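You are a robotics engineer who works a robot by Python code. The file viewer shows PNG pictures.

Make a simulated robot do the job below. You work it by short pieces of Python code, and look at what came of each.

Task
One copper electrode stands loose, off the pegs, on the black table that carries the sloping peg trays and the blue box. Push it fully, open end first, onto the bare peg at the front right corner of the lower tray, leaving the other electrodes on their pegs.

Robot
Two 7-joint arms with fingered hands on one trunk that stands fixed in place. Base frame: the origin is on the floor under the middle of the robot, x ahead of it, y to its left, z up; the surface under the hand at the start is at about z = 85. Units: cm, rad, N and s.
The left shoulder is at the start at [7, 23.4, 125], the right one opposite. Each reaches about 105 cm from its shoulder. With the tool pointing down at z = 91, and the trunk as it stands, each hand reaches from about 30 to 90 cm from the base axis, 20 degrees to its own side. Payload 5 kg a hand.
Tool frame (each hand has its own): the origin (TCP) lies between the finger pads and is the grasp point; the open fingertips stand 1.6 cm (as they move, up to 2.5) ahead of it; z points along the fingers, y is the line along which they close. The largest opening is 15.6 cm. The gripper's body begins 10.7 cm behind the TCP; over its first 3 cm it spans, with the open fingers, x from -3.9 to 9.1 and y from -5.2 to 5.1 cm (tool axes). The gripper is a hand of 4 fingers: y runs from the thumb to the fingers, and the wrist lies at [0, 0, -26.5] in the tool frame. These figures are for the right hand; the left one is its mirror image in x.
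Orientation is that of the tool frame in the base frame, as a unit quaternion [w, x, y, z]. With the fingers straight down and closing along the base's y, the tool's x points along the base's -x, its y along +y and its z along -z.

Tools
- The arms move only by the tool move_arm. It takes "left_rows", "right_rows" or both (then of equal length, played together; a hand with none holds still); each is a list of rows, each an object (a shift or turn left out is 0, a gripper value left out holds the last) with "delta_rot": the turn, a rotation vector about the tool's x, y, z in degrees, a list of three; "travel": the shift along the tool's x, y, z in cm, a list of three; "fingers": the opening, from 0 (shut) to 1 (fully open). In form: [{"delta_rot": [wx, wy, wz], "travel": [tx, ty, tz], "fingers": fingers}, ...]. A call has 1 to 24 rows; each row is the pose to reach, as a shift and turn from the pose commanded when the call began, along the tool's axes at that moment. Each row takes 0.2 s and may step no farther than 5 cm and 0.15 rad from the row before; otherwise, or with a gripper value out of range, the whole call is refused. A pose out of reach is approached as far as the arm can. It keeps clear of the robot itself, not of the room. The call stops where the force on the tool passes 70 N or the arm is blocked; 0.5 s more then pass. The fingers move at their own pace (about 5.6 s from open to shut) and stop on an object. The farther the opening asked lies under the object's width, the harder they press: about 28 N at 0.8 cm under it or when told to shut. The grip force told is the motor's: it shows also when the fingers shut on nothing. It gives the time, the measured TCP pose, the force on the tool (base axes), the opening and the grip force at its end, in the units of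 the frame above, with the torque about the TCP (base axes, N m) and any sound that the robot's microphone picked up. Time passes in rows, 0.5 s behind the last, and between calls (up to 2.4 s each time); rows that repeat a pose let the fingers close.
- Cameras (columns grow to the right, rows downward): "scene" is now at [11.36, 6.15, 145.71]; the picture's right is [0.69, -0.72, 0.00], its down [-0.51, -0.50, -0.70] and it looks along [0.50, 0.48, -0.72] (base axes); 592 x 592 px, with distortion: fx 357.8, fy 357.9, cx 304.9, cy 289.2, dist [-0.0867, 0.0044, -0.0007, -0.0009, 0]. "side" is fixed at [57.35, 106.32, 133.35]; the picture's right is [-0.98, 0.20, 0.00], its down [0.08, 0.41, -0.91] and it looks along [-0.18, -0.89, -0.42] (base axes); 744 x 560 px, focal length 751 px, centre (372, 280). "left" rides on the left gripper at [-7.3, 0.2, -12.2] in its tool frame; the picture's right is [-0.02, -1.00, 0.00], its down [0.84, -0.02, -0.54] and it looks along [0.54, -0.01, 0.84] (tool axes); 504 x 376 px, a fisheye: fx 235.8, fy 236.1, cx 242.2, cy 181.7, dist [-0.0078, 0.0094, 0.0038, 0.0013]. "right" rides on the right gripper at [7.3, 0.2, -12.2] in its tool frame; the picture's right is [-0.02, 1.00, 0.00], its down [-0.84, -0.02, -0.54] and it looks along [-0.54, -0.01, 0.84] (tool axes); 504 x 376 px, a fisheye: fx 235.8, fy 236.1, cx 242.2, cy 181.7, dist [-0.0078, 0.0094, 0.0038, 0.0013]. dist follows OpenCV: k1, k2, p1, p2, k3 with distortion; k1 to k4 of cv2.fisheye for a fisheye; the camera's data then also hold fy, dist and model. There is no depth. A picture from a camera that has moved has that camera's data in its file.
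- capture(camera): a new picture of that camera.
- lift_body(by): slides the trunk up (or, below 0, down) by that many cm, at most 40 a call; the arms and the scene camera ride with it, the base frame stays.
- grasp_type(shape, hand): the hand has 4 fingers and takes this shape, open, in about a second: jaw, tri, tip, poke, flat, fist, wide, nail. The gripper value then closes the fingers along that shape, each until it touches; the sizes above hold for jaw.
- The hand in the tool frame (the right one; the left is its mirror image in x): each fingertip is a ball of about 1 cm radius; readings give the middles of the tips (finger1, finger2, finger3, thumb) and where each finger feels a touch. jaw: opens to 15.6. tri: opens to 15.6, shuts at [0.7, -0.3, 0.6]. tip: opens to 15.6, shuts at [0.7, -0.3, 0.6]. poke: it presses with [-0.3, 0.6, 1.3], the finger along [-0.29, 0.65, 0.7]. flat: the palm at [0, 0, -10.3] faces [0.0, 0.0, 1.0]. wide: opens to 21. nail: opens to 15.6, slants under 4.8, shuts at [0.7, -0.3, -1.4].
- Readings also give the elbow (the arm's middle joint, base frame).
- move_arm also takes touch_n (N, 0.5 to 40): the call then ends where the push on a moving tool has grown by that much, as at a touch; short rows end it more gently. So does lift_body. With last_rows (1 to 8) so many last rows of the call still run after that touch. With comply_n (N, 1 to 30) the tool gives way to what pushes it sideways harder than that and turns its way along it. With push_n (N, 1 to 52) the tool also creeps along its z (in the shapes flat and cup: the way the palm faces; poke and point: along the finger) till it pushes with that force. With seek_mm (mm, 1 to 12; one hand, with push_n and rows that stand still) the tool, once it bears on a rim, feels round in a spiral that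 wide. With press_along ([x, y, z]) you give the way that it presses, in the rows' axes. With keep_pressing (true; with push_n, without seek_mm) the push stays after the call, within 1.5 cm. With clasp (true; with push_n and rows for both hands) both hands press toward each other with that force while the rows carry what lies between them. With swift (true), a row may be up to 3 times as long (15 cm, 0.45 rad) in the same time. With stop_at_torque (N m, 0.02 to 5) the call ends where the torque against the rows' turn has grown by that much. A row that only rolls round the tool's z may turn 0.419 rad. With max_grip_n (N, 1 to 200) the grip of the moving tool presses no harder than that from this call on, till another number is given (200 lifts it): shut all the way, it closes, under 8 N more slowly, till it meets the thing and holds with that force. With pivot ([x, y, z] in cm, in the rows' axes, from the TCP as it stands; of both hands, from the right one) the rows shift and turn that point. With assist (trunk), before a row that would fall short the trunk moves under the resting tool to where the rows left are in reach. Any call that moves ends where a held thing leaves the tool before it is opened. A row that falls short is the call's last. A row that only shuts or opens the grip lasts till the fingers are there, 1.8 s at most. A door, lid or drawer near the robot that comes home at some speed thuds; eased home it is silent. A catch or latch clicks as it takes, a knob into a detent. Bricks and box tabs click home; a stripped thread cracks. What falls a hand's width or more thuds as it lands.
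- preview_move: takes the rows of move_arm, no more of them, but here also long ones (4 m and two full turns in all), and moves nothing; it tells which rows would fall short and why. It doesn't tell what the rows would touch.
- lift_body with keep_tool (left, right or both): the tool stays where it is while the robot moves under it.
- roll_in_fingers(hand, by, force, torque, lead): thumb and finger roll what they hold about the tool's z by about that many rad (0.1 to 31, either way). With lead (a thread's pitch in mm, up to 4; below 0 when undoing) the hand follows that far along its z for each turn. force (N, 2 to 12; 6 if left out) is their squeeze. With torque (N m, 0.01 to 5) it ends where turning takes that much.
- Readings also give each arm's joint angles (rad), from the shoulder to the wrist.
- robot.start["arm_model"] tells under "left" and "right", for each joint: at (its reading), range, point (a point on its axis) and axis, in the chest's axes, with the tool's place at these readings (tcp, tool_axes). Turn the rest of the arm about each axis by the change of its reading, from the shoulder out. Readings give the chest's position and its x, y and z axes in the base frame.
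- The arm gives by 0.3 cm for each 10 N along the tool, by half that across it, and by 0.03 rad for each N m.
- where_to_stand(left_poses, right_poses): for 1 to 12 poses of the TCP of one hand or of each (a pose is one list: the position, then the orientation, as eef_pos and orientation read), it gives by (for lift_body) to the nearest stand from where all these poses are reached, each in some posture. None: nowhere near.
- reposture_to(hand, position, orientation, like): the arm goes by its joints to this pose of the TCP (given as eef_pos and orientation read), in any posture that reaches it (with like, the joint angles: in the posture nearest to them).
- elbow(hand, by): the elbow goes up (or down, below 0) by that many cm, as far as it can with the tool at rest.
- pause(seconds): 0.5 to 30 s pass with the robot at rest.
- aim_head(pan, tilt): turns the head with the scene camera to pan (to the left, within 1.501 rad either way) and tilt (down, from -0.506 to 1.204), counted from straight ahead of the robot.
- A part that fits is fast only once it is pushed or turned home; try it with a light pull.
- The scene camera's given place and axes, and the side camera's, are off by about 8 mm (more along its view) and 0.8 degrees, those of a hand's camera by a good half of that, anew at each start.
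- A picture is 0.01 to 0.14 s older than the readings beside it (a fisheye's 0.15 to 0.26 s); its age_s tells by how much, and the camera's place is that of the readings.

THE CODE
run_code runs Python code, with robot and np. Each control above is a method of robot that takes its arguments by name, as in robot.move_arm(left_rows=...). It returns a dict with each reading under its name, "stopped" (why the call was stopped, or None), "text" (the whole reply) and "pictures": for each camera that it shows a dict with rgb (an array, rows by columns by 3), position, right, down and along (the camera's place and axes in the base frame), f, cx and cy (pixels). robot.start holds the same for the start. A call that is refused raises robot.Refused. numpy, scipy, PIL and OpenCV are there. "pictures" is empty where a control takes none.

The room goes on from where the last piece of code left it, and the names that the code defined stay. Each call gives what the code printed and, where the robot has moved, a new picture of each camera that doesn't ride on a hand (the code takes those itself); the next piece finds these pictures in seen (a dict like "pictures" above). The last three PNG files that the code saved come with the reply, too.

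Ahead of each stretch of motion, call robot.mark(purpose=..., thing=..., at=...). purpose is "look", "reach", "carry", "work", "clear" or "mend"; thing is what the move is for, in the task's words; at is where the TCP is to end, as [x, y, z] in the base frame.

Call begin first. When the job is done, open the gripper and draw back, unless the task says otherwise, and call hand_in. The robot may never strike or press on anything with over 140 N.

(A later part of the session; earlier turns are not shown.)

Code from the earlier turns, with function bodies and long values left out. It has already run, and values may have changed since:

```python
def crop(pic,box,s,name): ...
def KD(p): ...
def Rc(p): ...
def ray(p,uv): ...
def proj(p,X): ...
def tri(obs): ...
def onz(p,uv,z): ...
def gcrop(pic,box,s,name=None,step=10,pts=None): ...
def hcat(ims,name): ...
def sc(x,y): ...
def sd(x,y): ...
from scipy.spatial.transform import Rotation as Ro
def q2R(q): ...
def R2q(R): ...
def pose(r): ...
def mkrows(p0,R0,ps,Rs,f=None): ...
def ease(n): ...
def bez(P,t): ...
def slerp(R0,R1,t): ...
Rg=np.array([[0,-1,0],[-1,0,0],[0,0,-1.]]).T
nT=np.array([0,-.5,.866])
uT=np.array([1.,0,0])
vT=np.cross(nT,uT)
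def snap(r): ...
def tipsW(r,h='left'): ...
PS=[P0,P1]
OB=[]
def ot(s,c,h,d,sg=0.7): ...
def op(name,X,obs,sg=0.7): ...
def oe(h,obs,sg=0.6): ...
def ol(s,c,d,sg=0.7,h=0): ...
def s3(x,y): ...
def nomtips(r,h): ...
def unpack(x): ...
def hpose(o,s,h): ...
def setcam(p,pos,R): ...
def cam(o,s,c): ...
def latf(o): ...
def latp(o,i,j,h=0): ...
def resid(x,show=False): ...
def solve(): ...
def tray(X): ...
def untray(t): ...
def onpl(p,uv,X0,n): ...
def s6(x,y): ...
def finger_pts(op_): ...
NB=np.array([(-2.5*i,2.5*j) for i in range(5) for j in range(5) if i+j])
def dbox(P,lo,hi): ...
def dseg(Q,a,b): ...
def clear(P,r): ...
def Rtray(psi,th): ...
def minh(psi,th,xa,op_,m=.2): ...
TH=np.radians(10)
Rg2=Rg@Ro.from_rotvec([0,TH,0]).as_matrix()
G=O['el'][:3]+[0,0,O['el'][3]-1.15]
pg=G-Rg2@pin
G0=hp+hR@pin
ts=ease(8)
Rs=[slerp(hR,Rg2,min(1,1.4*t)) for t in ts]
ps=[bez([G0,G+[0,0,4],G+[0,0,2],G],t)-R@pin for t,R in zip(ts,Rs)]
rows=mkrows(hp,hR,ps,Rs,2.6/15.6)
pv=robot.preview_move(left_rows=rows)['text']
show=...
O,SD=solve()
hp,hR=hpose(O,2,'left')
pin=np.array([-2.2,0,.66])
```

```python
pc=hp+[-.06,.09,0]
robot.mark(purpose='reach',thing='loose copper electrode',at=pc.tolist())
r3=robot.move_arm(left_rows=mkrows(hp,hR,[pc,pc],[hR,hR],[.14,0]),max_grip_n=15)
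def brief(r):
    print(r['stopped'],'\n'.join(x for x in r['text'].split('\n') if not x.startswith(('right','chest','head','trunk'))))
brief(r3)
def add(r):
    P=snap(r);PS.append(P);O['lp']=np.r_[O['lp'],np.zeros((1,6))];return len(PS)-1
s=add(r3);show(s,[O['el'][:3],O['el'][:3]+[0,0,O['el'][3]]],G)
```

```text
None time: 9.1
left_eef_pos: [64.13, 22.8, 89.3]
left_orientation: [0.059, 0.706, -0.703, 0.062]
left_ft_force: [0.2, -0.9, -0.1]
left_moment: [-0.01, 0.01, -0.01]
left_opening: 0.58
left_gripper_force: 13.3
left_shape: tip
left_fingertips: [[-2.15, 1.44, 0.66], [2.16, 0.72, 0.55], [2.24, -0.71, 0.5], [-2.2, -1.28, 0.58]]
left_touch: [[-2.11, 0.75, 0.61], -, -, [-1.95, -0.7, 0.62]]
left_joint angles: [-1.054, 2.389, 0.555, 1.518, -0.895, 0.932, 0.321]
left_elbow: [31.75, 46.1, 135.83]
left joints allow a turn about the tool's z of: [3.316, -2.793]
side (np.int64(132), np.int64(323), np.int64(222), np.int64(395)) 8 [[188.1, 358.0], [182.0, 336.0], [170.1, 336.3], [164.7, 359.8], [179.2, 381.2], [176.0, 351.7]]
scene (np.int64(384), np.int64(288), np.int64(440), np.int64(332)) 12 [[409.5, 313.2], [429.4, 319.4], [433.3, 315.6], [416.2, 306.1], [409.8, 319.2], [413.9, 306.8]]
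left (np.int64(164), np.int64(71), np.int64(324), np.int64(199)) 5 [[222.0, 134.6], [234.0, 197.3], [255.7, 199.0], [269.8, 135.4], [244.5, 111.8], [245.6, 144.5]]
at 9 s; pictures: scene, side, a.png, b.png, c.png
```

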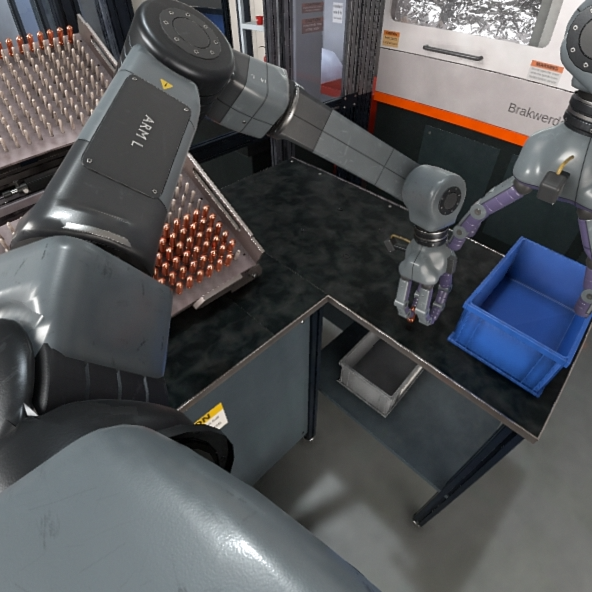

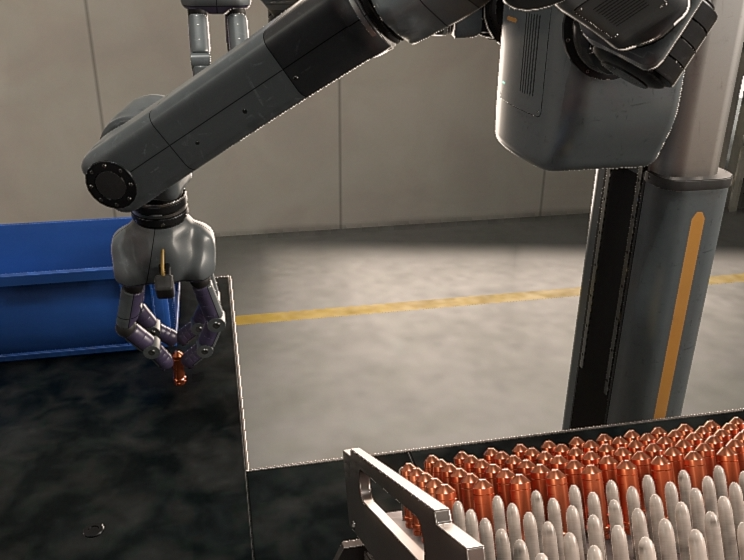

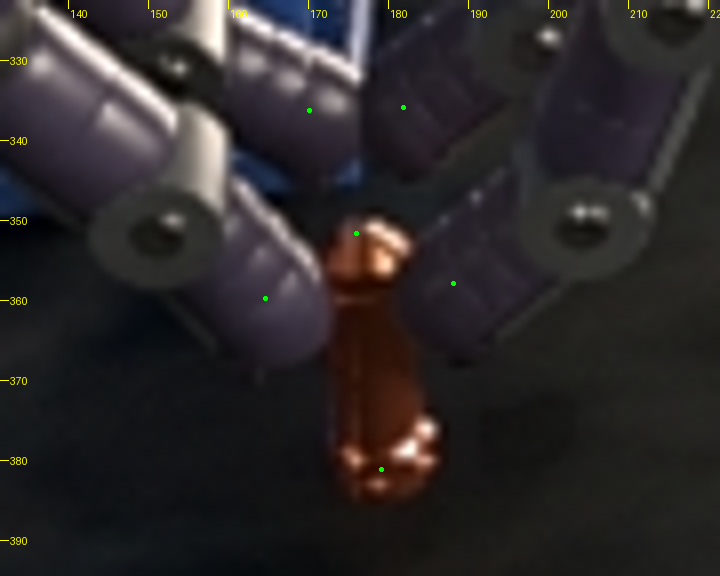

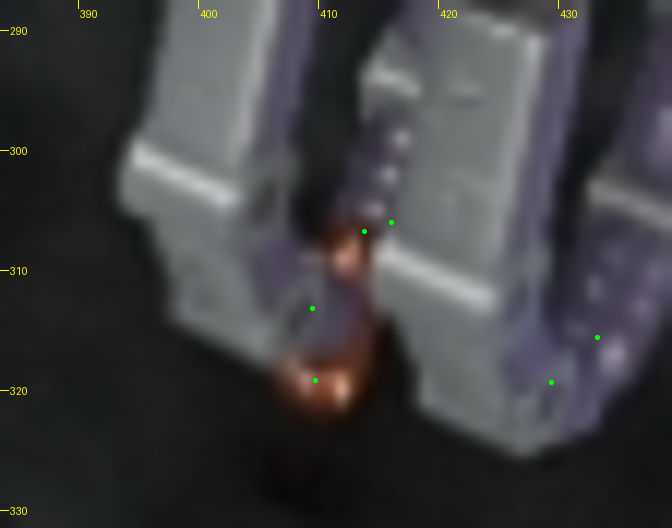

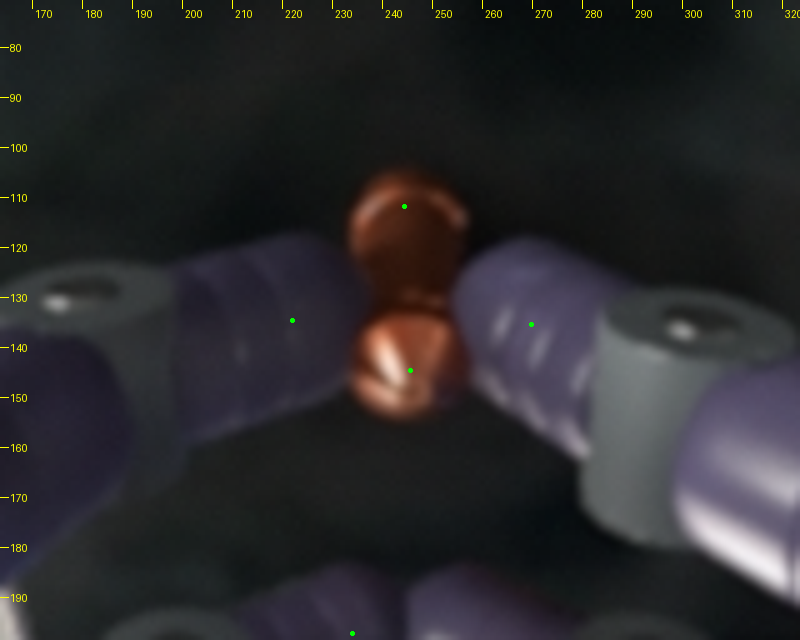

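```python
c=robot.capture(camera='left');print({k:v for k,v in c.items() if k!='pictures'})
box=(220,95,272,160)
hcat([gcrop(PS[2]['left'],box,8),gcrop(PS[3]['left'],box,8),gcrop(c['pictures']['left'],box,8)],'a.png')
```

```text
{'stopped': None, 'text': 'taken', 'taken': ''}
at 9 s; pictures: a.png
```

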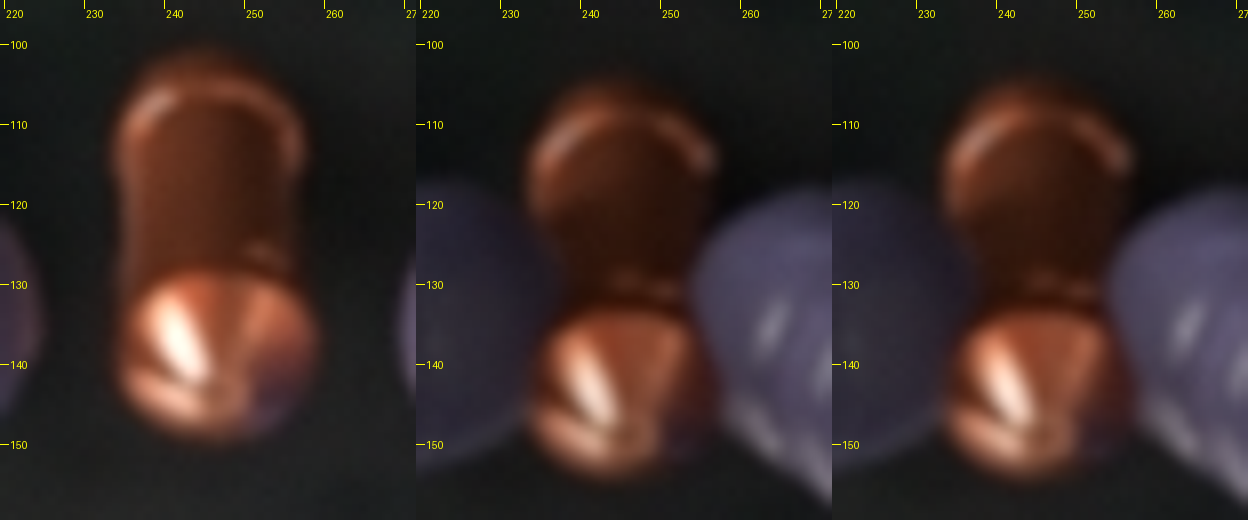

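```python
ref=c['pictures']['left']
hp,hR=pose(r3)
robot.mark(purpose='carry',thing='loose copper electrode',at=(hp+[0,0,3]).tolist())
r4=robot.move_arm(left_rows=mkrows(hp,hR,[hp+[0,0,z] for z in(.5,1.2,2.1,3)],[hR]*4))
brief(r4);s=add(r4)
hcat([gcrop(ref,box,8),gcrop(PS[s]['left'],box,8),gcrop(PS[s]['side'],(150,310,200,375),8)],'a.png')
```

```text
None time: 10.3
left_eef_pos: [63.87, 22.83, 92.13]
left_orientation: [0.059, 0.706, -0.703, 0.062]
left_ft_force: [-0.4, -0.3, 0.0]
left_moment: [0.0, 0.02, -0.03]
left_opening: 0.58
left_gripper_force: 13.4
left_shape: tip
left_fingertips: [[-2.15, 1.44, 0.66], [2.16, 0.72, 0.55], [2.24, -0.71, 0.5], [-2.2, -1.28, 0.58]]
left_touch: [[-2.05, 0.72, 0.67], -, -, [-2.02, -0.59, 0.6]]
left_joint angles: [-0.995, 2.379, 0.552, 1.541, -0.89, 0.974, 0.332]
left_elbow: [30.82, 46.26, 137.27]
left joints allow a turn about the tool's z of: [3.316, -2.793]
at 10 s; pictures: scene, side, a.png
```

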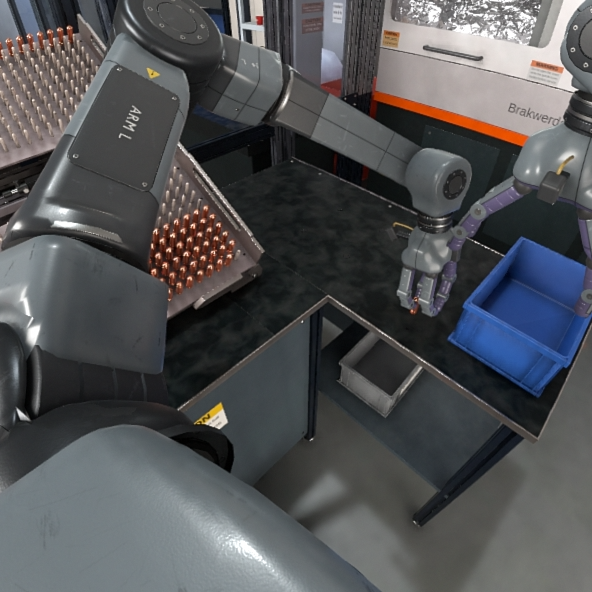

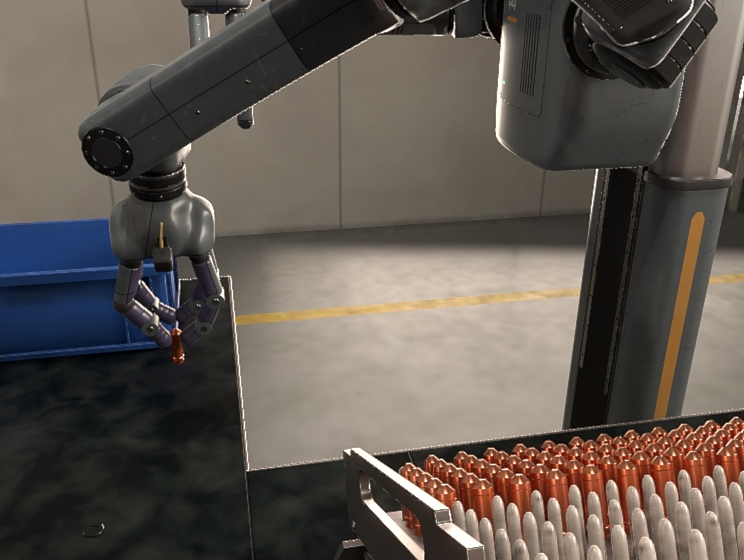

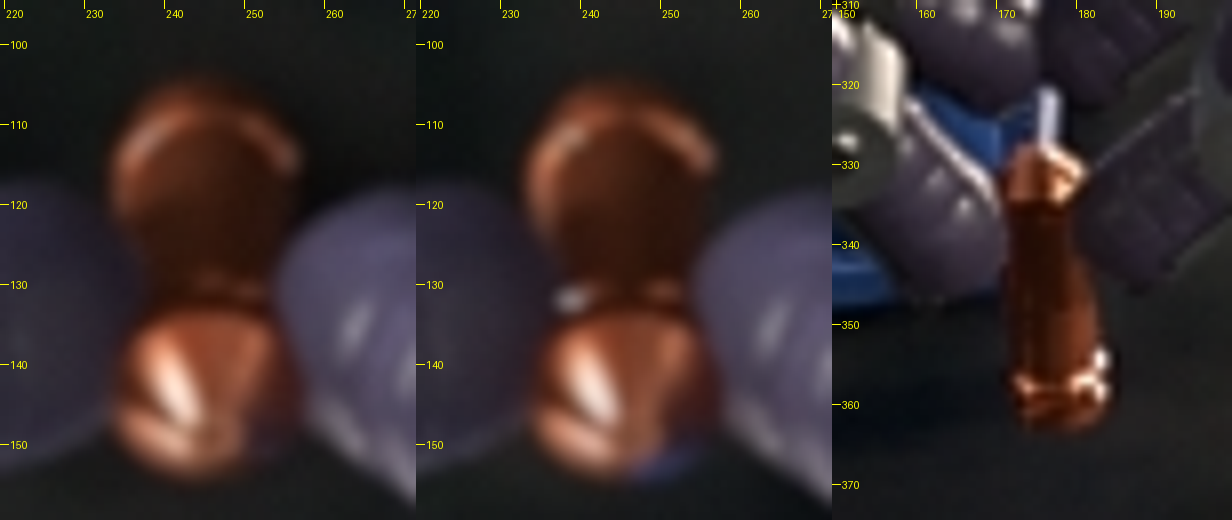

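```python
ax=np.array([-np.sin(TH),0,np.cos(TH)]);pin=np.array([-1.98,.08,.62]);bot=pin+3.1*ax
TO=latf(O)[0];TR=np.array([uT,vT,nT]).T
Ri=TR@Rtray(np.radians(-135),TH)
hp,hR=pose(r4);G0=hp+hR@pin
G1=untray([0,0,-.58+2.7+3.1])
ts=ease(18)
Rs=[slerp(hR,Ri,min(1,1.12*t)) for t in ts]
gs=[bez([G0,G0+[0,12,9],[62,56,106],G1+5*nT+[2,0,0],G1],t) for t in ts]
ps=[g-R@pin for g,R in zip(gs,Rs)]
print(np.array(gs).round(1),np.linalg.norm(np.diff(ps,axis=0),axis=1).max())
rows=mkrows(hp,hR,ps,Rs)
pv=robot.preview_move(left_rows=rows+mkrows(hp,hR,[ps[-1]-6*nT],[Ri]))['text'];print(pv)
if pv.startswith('every row'):
    robot.mark(purpose='carry',thing='loose copper electrode',at=ps[-1].tolist())
    r5=robot.move_arm(left_rows=rows);brief(r5);print(ps[-1],R2q(Ri))
    s=add(r5);hp,hR=pose(r5)
    X=[untray([0,0,-.58]),untray([0,0,-4.4]),hp+hR@bot,hp+hR@(pin-1.1*ax)]+[latp(O,i,j) for i in range(3) for j in range(3) if i+j]
    show(s,X,untray([0,0,1]),rad=(100,40,110),sc_=(5,10,5))
```

```text
[[ 63.8  26.3  92.3]
 [ 63.7  28.4  93.7]
 [ 63.6  30.9  95.2]
 [ 63.3  33.8  96.8]
 [ 62.7  37.   98.4]
 [ 61.9  40.2  99.9]
 [ 60.8  43.3 101.2]
 [ 59.4  46.2 102.3]
 [ 57.7  48.7 103.2]
 [ 55.8  50.8 103.7]
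 [ 53.8  52.4 104. ]
 [ 51.8  53.6 104. ]
 [ 49.9  54.5 103.8]
 [ 48.2  55.1 103.3]
 [ 46.9  55.5 102.8]
 [ 45.9  55.8 102.2]
 [ 45.3  56.2 101.6]
 [ 45.   56.5 101.1]] 3.6304826847987948
every row is in reach
left fingertips at the last pose, as now bent (base frame): [[44.2, 60.4, 96.6], [41.7, 56.9, 95.5], [42.7, 56.0, 95.1], [46.1, 58.7, 95.6]]
None time: 14.4
left_eef_pos: [43.91, 54.87, 101.36]
left_orientation: [0.02, -0.389, 0.898, 0.205]
left_ft_force: [-0.6, -0.1, -0.1]
left_moment: [0.0, -0.01, -0.01]
left_opening: 0.57
left_gripper_force: 15.7
left_shape: tip
left_fingertips: [[-2.24, 1.25, 0.62], [2.16, 0.72, 0.55], [2.24, -0.71, 0.5], [-2.2, -1.28, 0.58]]
left_touch: [[-2.06, 0.68, 0.68], -, -, [-1.99, -0.75, 0.55]]
left_joint angles: [0.211, 1.902, -0.337, 1.916, -1.651, 1.583, -0.492]
left_elbow: [7.78, 57.12, 136.31]
left joints allow a turn about the tool's z of: [2.443, -3.491]
[ 43.736  54.814 101.198] [0.02089362612460244, -0.3890775452623241, 0.8976343513717769, 0.20599682375555856]
side (np.int64(299), np.int64(365), np.int64(499), np.int64(525)) 5 [[403.3, 391.5], [424.2, 376.9], [410.2, 377.0], [377.1, 392.4], [401.5, 465.8], [406.2, 514.9], [396.3, 430.5], [391.3, 377.5], [408.0, 462.6], [415.9, 467.2], [431.3, 454.6], [439.7, 458.7], [448.9, 463.0], [461.2, 450.9], [470.8, 454.8], [481.3, 458.9]]
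scene (np.int64(199), np.int64(214), np.int64(279), np.int64(278)) 10 [[238.6, 233.2], [239.0, 250.1], [246.0, 251.9], [250.6, 236.2], [238.0, 249.5], [234.7, 257.1], [240.9, 242.7], [245.2, 232.8], [231.8, 239.6], [225.1, 231.1], [229.3, 253.5], [222.5, 244.7], [215.7, 236.0], [219.8, 259.0], [212.9, 250.0], [206.0, 241.2]]
left (np.int64(134), np.int64(21), np.int64(354), np.int64(197)) 5 [[225.3, 133.4], [234.0, 197.3], [255.7, 199.0], [269.8, 135.4], [244.0, 101.0], [243.6, 85.4], [245.1, 114.2], [246.1, 148.8], [221.0, 82.5], [196.3, 60.6], [221.5, 123.8], [198.6, 104.3], [174.6, 84.4], [201.4, 142.2], [179.1, 124.6], [156.1, 106.4]]
at 14 s; pictures: scene, side, a.png, b.png, c.png
```

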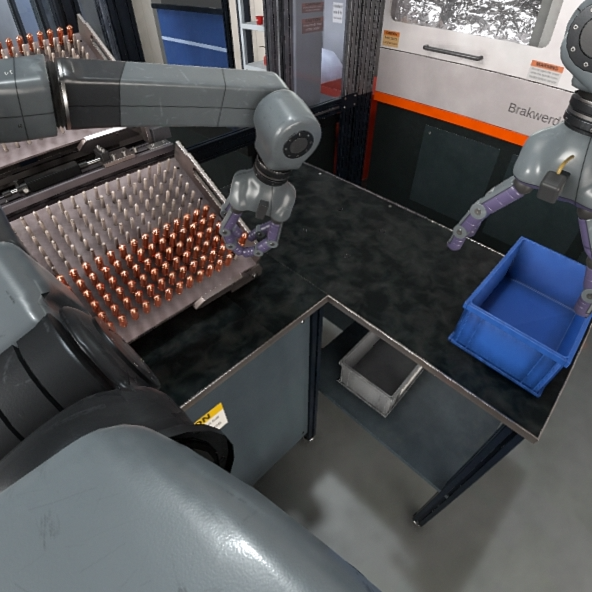

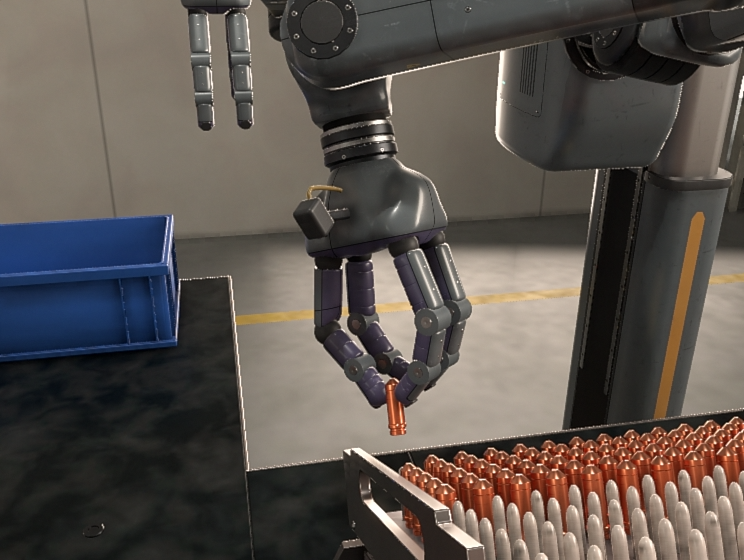

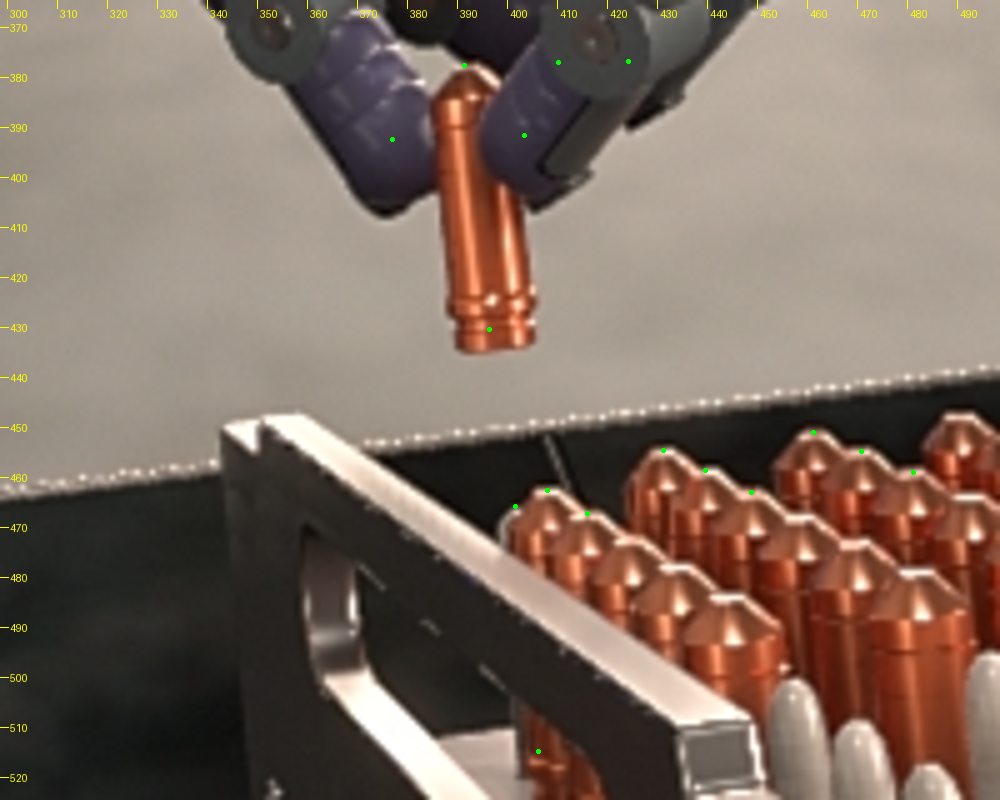

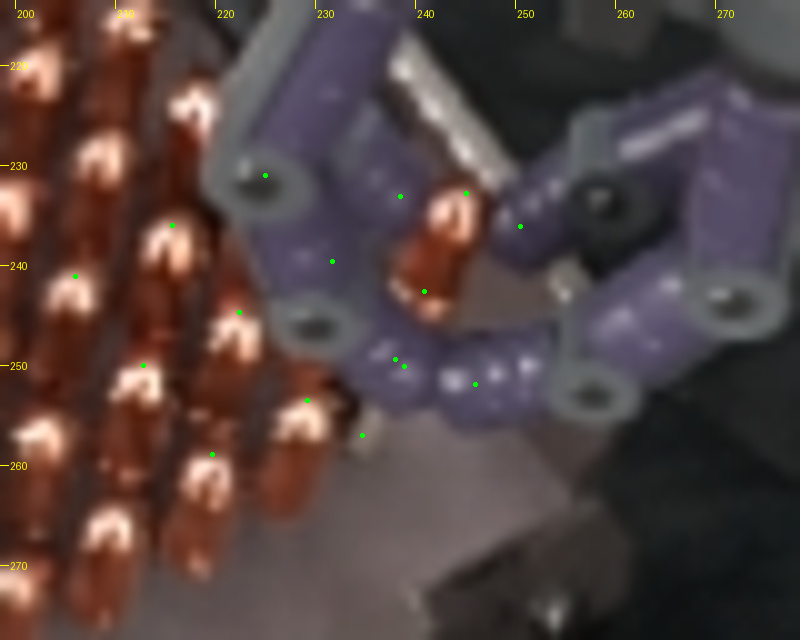

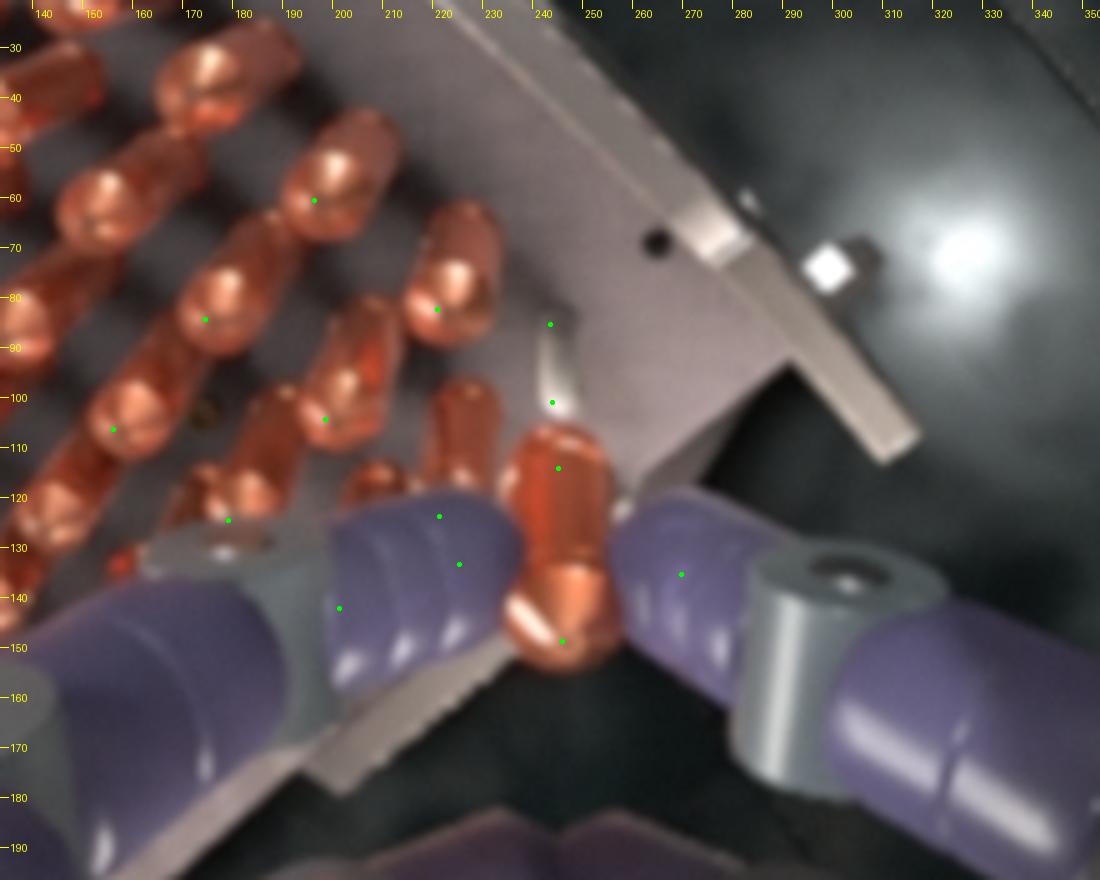

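```python
for k in ('left','side','scene'): PS[5][k]=robot.capture(camera=k)['pictures'][k]
gcrop(PS[5]['left'],(140,25,270,160),8,'a.png')
gcrop(PS[5]['side'],(370,370,425,480),10,'b.png')
gcrop(PS[5]['left'],(0,0,504,376),2,'c.png',step=50)
print(len(PS))
```

```text
6
at 14 s; pictures: a.png, b.png, c.png
```

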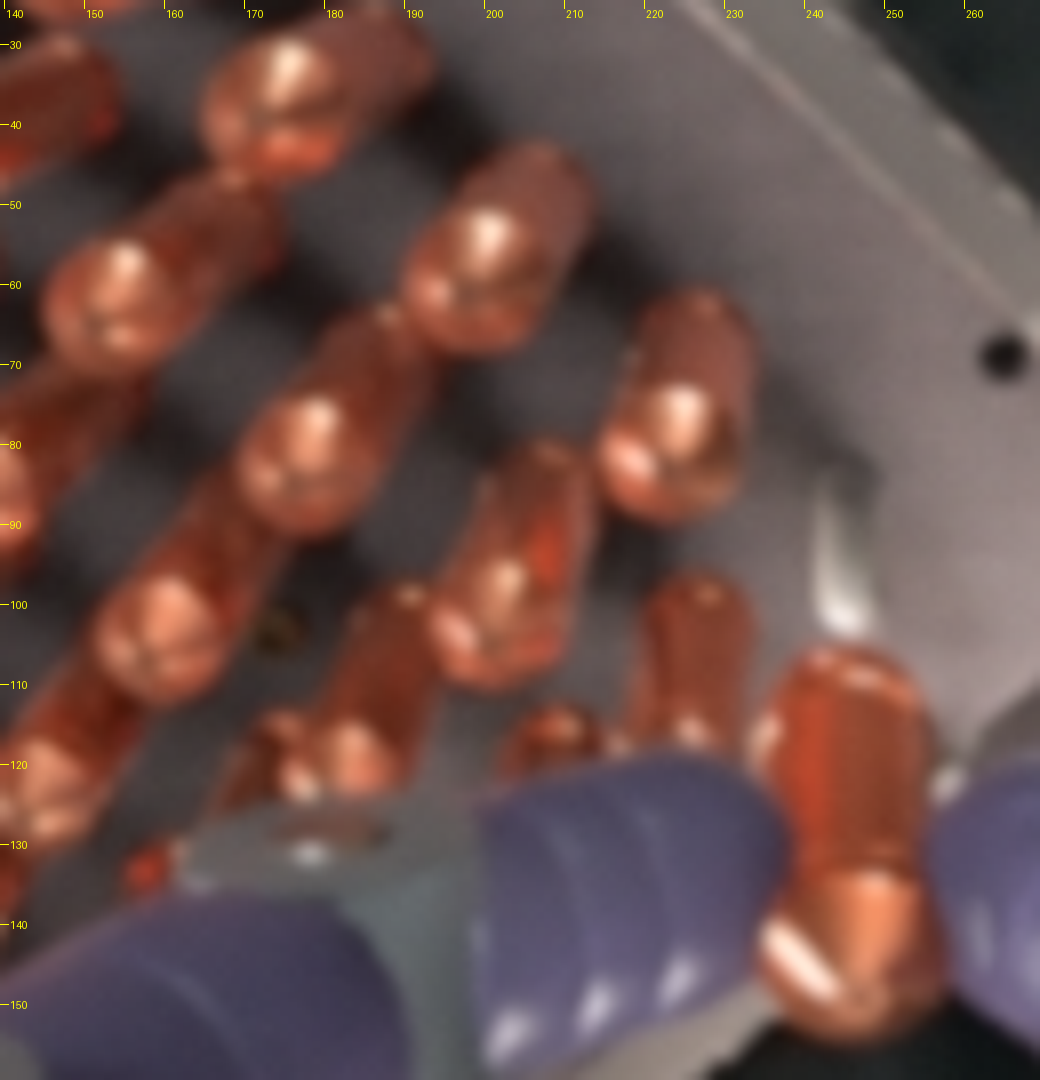

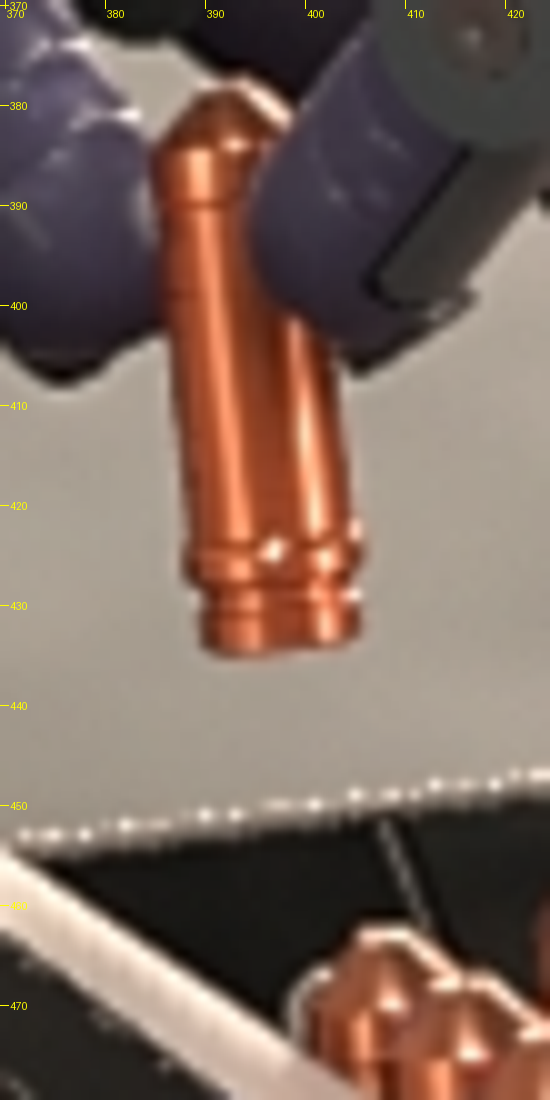

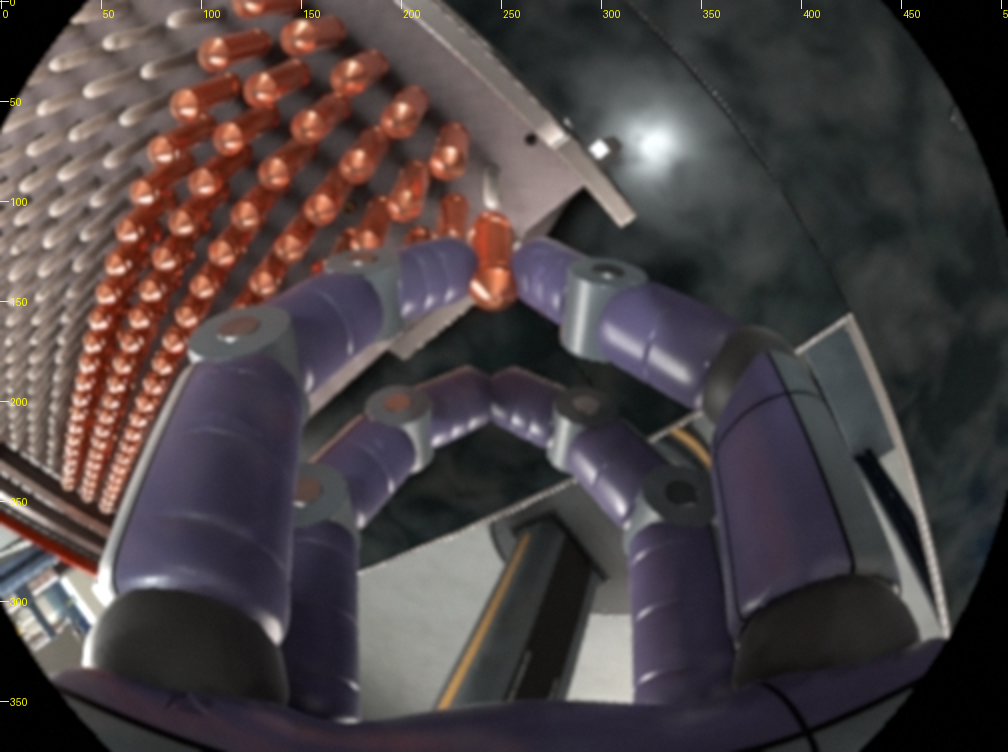

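```python
ol(5,'left',{(0,1):(223,83.5),(0,2):(198,62.6),(0,3):(172.3,40.1),(1,1):(200.5,105.1),(1,2):(176,85.8),(1,3):(152,64.8),(2,2):(157.6,107)},.6)
ol(5,'left',{(0,0):(245.3,103)},.7,1)
ol(0,'side',{(0,6):sd(640,503),(0,7):sd(703,544),(0,8):sd(778,588)},.6,1)
op('ht',hp+hR@(pin-1.1*ax),[(5,'left',(246.1,148.5)),(5,'side',(392.1,377.5)),(5,'scene',(244.5,233.3))],.5)
op('hb',hp+hR@bot,[(5,'left',(245.1,113.7)),(5,'side',(397.6,434.0)),(5,'scene',(240.5,242.8))],.5)
op('pb',untray([0,0,-4.5]),[(5,'left',(245.3,85.5)),(0,'scene',sc(576,592)),(0,'left',(199.5,119))],.8)
OB.append((5,'left','pt','wall',(313.7,110.3),1))
op('hole',untray([2.5,0,-4.5]),[(5,'left',(264.8,69)),(0,'scene',sc(626,566))],.4)
O,SD=solve()
for k in ('left','lp','lat'):print(k,O[k],SD[k])
TO,TR,_,_=latf(O)
for k in('ht','hb','pb','wall','hole'):print(k,tray(O[k]),SD[k])
hp,hR=hpose(O,5,'left')
print((O['ht']-hp)@hR,(O['hb']-hp)@hR)
```

```text
1 side tip ('left', 2) [-0.1  1.2]
0 scene lat (9, 0, 0) [-0.8  1.3]
left [0.341 0.311 0.23  0.009 0.007 0.004] [0.05  0.047 0.05  0.003 0.003 0.002]
lp [[ 0.071 -0.02  -0.014 -0.    -0.     0.002]
 [ 0.014  0.013 -0.015 -0.    -0.001  0.   ]
 [-0.019 -0.079  0.028  0.    -0.     0.   ]
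 [-0.    -0.     0.    -0.    -0.     0.   ]
 [ 0.    -0.    -0.     0.    -0.     0.   ]
 [-0.008  0.022  0.04   0.    -0.    -0.   ]] [[0.075 0.063 0.056 0.002 0.002 0.002]
 [0.049 0.057 0.056 0.002 0.002 0.002]
 [0.052 0.068 0.061 0.002 0.002 0.002]
 [0.07  0.07  0.07  0.002 0.002 0.002]
 [0.07  0.07  0.07  0.002 0.002 0.002]
 [0.058 0.06  0.073 0.002 0.002 0.002]]
lat [44.963 58.971 96.415 -0.011 -0.     0.003  2.512  2.486  0.575] [0.068 0.071 0.094 0.003 0.003 0.003 0.011 0.019 0.031]
ht [0.146 0.223 6.428] [0.069 0.065 0.097]
hb [0.118 0.207 1.972] [0.069 0.069 0.101]
pb [ 0.076  0.025 -4.6  ] [0.107 0.126 0.268]
wall [ 3.826 -3.492  0.787] [0.082 0.092 0.14 ]
hole [ 2.501 -0.018 -4.824] [0.078 0.098 0.18 ]
[-1.761  0.085 -0.384] [-2.476  0.07   4.014]
at 14 s; pictures: none, as the robot has not moved
```

```python
Ht,Hb=(O['ht']-hp)@hR,(O['hb']-hp)@hR
ds=[[-.06,-.1,-.45],[-.12,-.21,-1.05],[-.12,-.21,-1.6],[-.12,-.21,-2.0],[-.12,-.21,-2.25]]
ps=[hp+TR@d for d in ds]
robot.mark(purpose='carry',thing='loose copper electrode',at=ps[-1].tolist())
r6=robot.move_arm(left_rows=mkrows(hp,hR,ps,[hR]*5),touch_n=5);brief(r6)
s=add(r6);hp,hR=pose(r6);print(tray(hp+hR@Hb),tray(hp+hR@Ht))
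X=[untray([0,0,-.58]),untray([0,0,-4.6]),hp+hR@Hb,hp+hR@Ht,O['hole'],O['wall']]+[latp(O,i,j) for i in range(3) for j in range(4) if i+j]
for c,b,k,nm in(('left',(150,30,280,160),8,'a'),('side',(375,400,430,490),10,'b'),('scene',(215,220,265,270),14,'c')):
    gcrop(PS[s][c],b,k,nm+'.png',pts=proj(cam(O,s,c),X));print(c,proj(cam(O,s,c),X[:5]).round(1).tolist())
```

```text
None time: 15.8
left_eef_pos: [43.72, 55.74, 99.24]
left_orientation: [0.02, -0.389, 0.898, 0.205]
left_ft_force: [0.3, 0.3, -0.7]
left_moment: [0.0, 0.02, 0.03]
left_opening: 0.57
left_gripper_force: 15.3
left_shape: tip
left_fingertips: [[-2.24, 1.25, 0.62], [2.16, 0.72, 0.55], [2.24, -0.71, 0.5], [-2.2, -1.28, 0.58]]
left_touch: [[-2.08, 0.74, 0.59], -, -, [-1.99, -0.72, 0.59]]
left_joint angles: [0.201, 1.895, -0.375, 1.904, -1.674, 1.538, -0.496]
left_elbow: [8.17, 57.13, 135.07]
left joints allow a turn about the tool's z of: [2.443, -3.491]
[-0.064 -0.114 -0.327] [-0.034 -0.098  4.129]
left [[244.7, 110.4], [244.3, 91.0], [245.1, 113.5], [246.0, 148.6], [266.3, 71.8]]
side [[401.6, 465.8], [406.5, 517.2], [401.7, 462.3], [396.1, 406.1], [375.8, 524.4]]
scene [[238.3, 249.9], [234.9, 258.0], [238.6, 249.9], [242.8, 239.8], [243.4, 253.6]]
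at 16 s; pictures: scene, side, a.png, b.png, c.png
```

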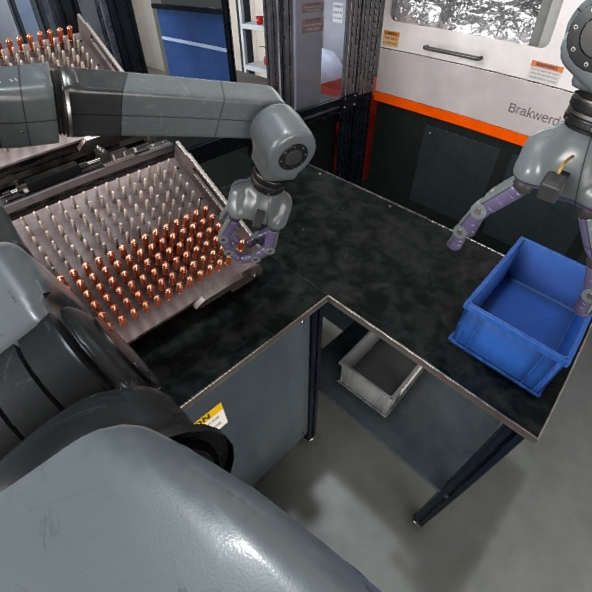

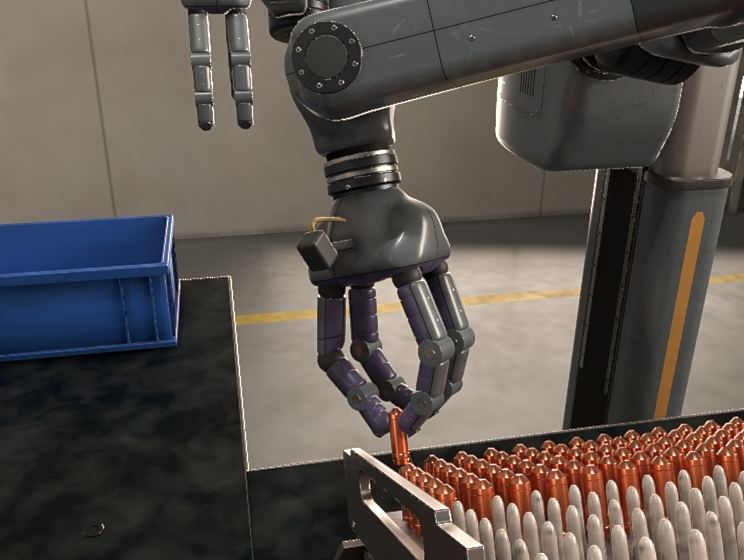

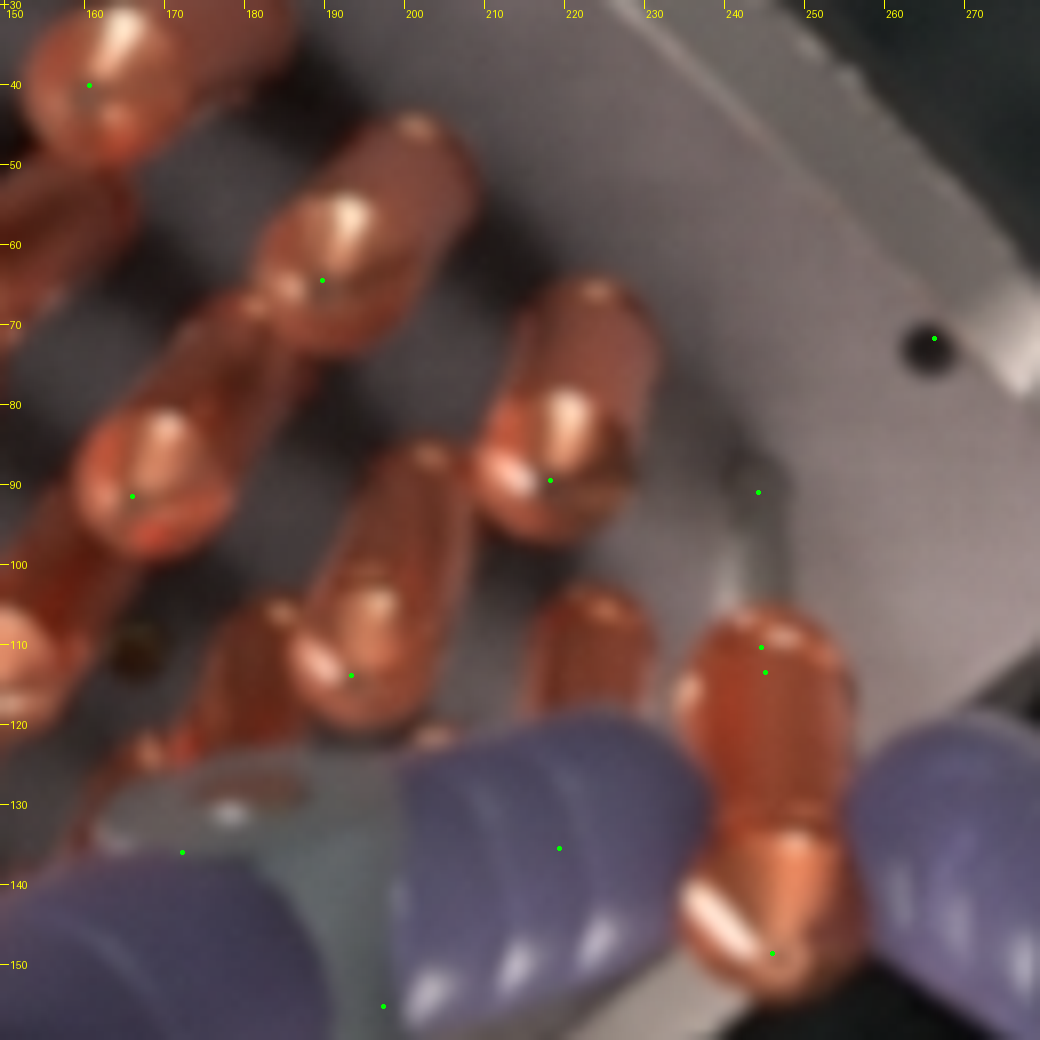

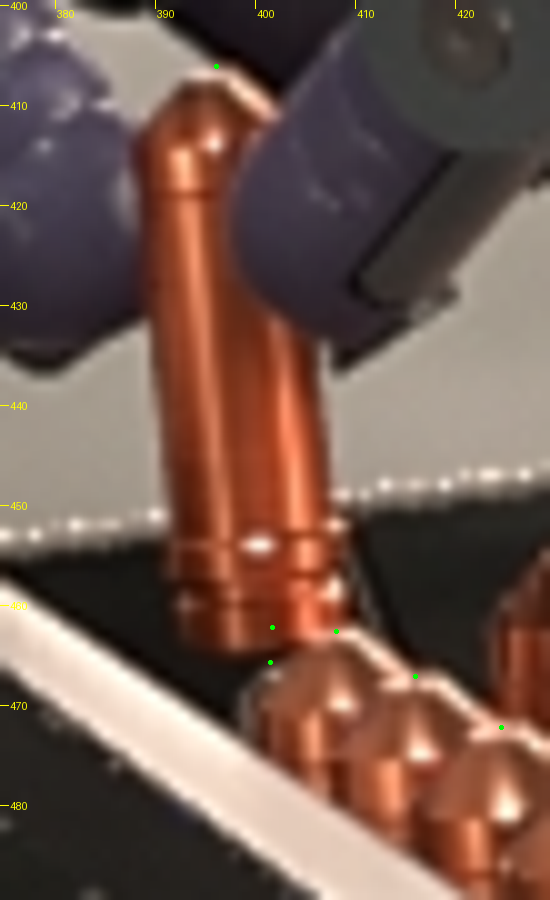

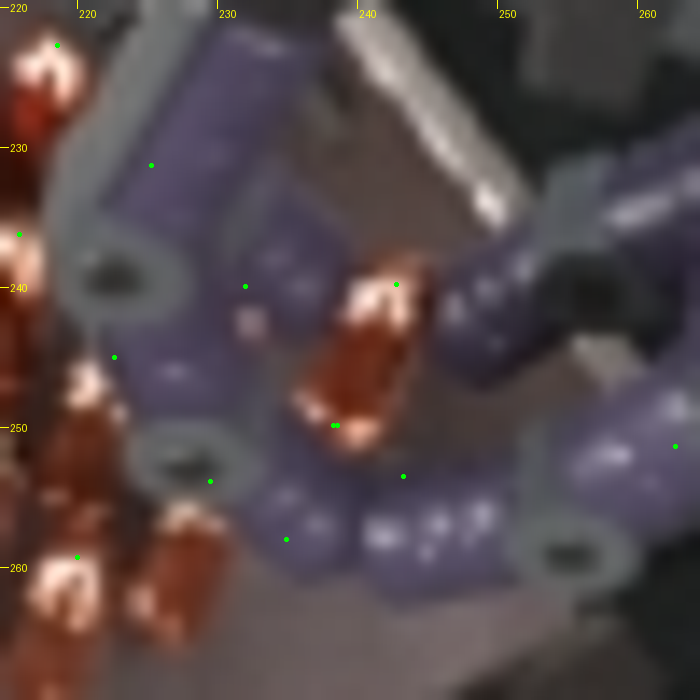

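```python
ds=[[0,.06,-z] for z in(.2,.45,.7,1.0,1.3,1.6,1.9,2.2,2.45)]
ps=[hp+TR@d for d in ds]
robot.mark(purpose='work',thing='loose copper electrode',at=ps[-1].tolist())
r7=robot.move_arm(left_rows=mkrows(hp,hR,ps,[hR]*len(ps)),touch_n=6);brief(r7)
def look(r):
    global s,hp,hR
    s=add(r);hp,hR=pose(r);print('bottom,top if still held',tray(hp+hR@Hb),tray(hp+hR@Ht),'F tray',np.array(r['left_ft_force'])@TR)
    print('tips',tray(tipsW(r)))
    X=[untray([0,0,0]),untray([0,0,-4.6]),O['hole'],O['wall']]+[latp(O,i,j) for i in range(3) for j in range(4) if i+j]
    for c,b,k,nm in(('left',(170,50,300,180),7,'a'),('side',(360,405,450,540),7,'b'),('scene',(210,220,270,280),12,'c')):
        gcrop(PS[s][c],b,k,nm+'.png',pts=proj(cam(O,s,c),X))
look(r7)
```

```text
None time: 17.9
left_eef_pos: [43.72, 57.02, 97.16]
left_orientation: [0.019, -0.388, 0.899, 0.205]
left_ft_force: [0.4, -0.8, -0.7]
left_moment: [-0.05, 0.01, -0.02]
left_opening: 0.52
left_gripper_force: 11.1
left_shape: tip
left_fingertips: [[-2.24, 1.25, 0.62], [2.16, 0.72, 0.55], [2.24, -0.71, 0.5], [-2.18, -1.4, 0.62]]
left_touch: [[-2.14, 0.71, 0.55], -, -, [-2.04, -0.73, 0.66]]
left_joint angles: [0.19, 1.885, -0.41, 1.883, -1.696, 1.497, -0.504]
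left_elbow: [7.93, 56.98, 135.12]
left joints allow a turn about the tool's z of: [2.443, -3.491]
bottom,top if still held [-0.06  -0.028 -2.77 ] [-0.027 -0.006  1.686] F tray [ 0.398 -1.041 -0.217]
tips [[-0.635  1.039  0.622]
 [-3.335 -2.381  1.431]
 [-2.38  -3.448  1.486]
 [ 1.186 -0.887  0.618]]
at 18 s; pictures: scene, side, a.png, b.png, c.png
```

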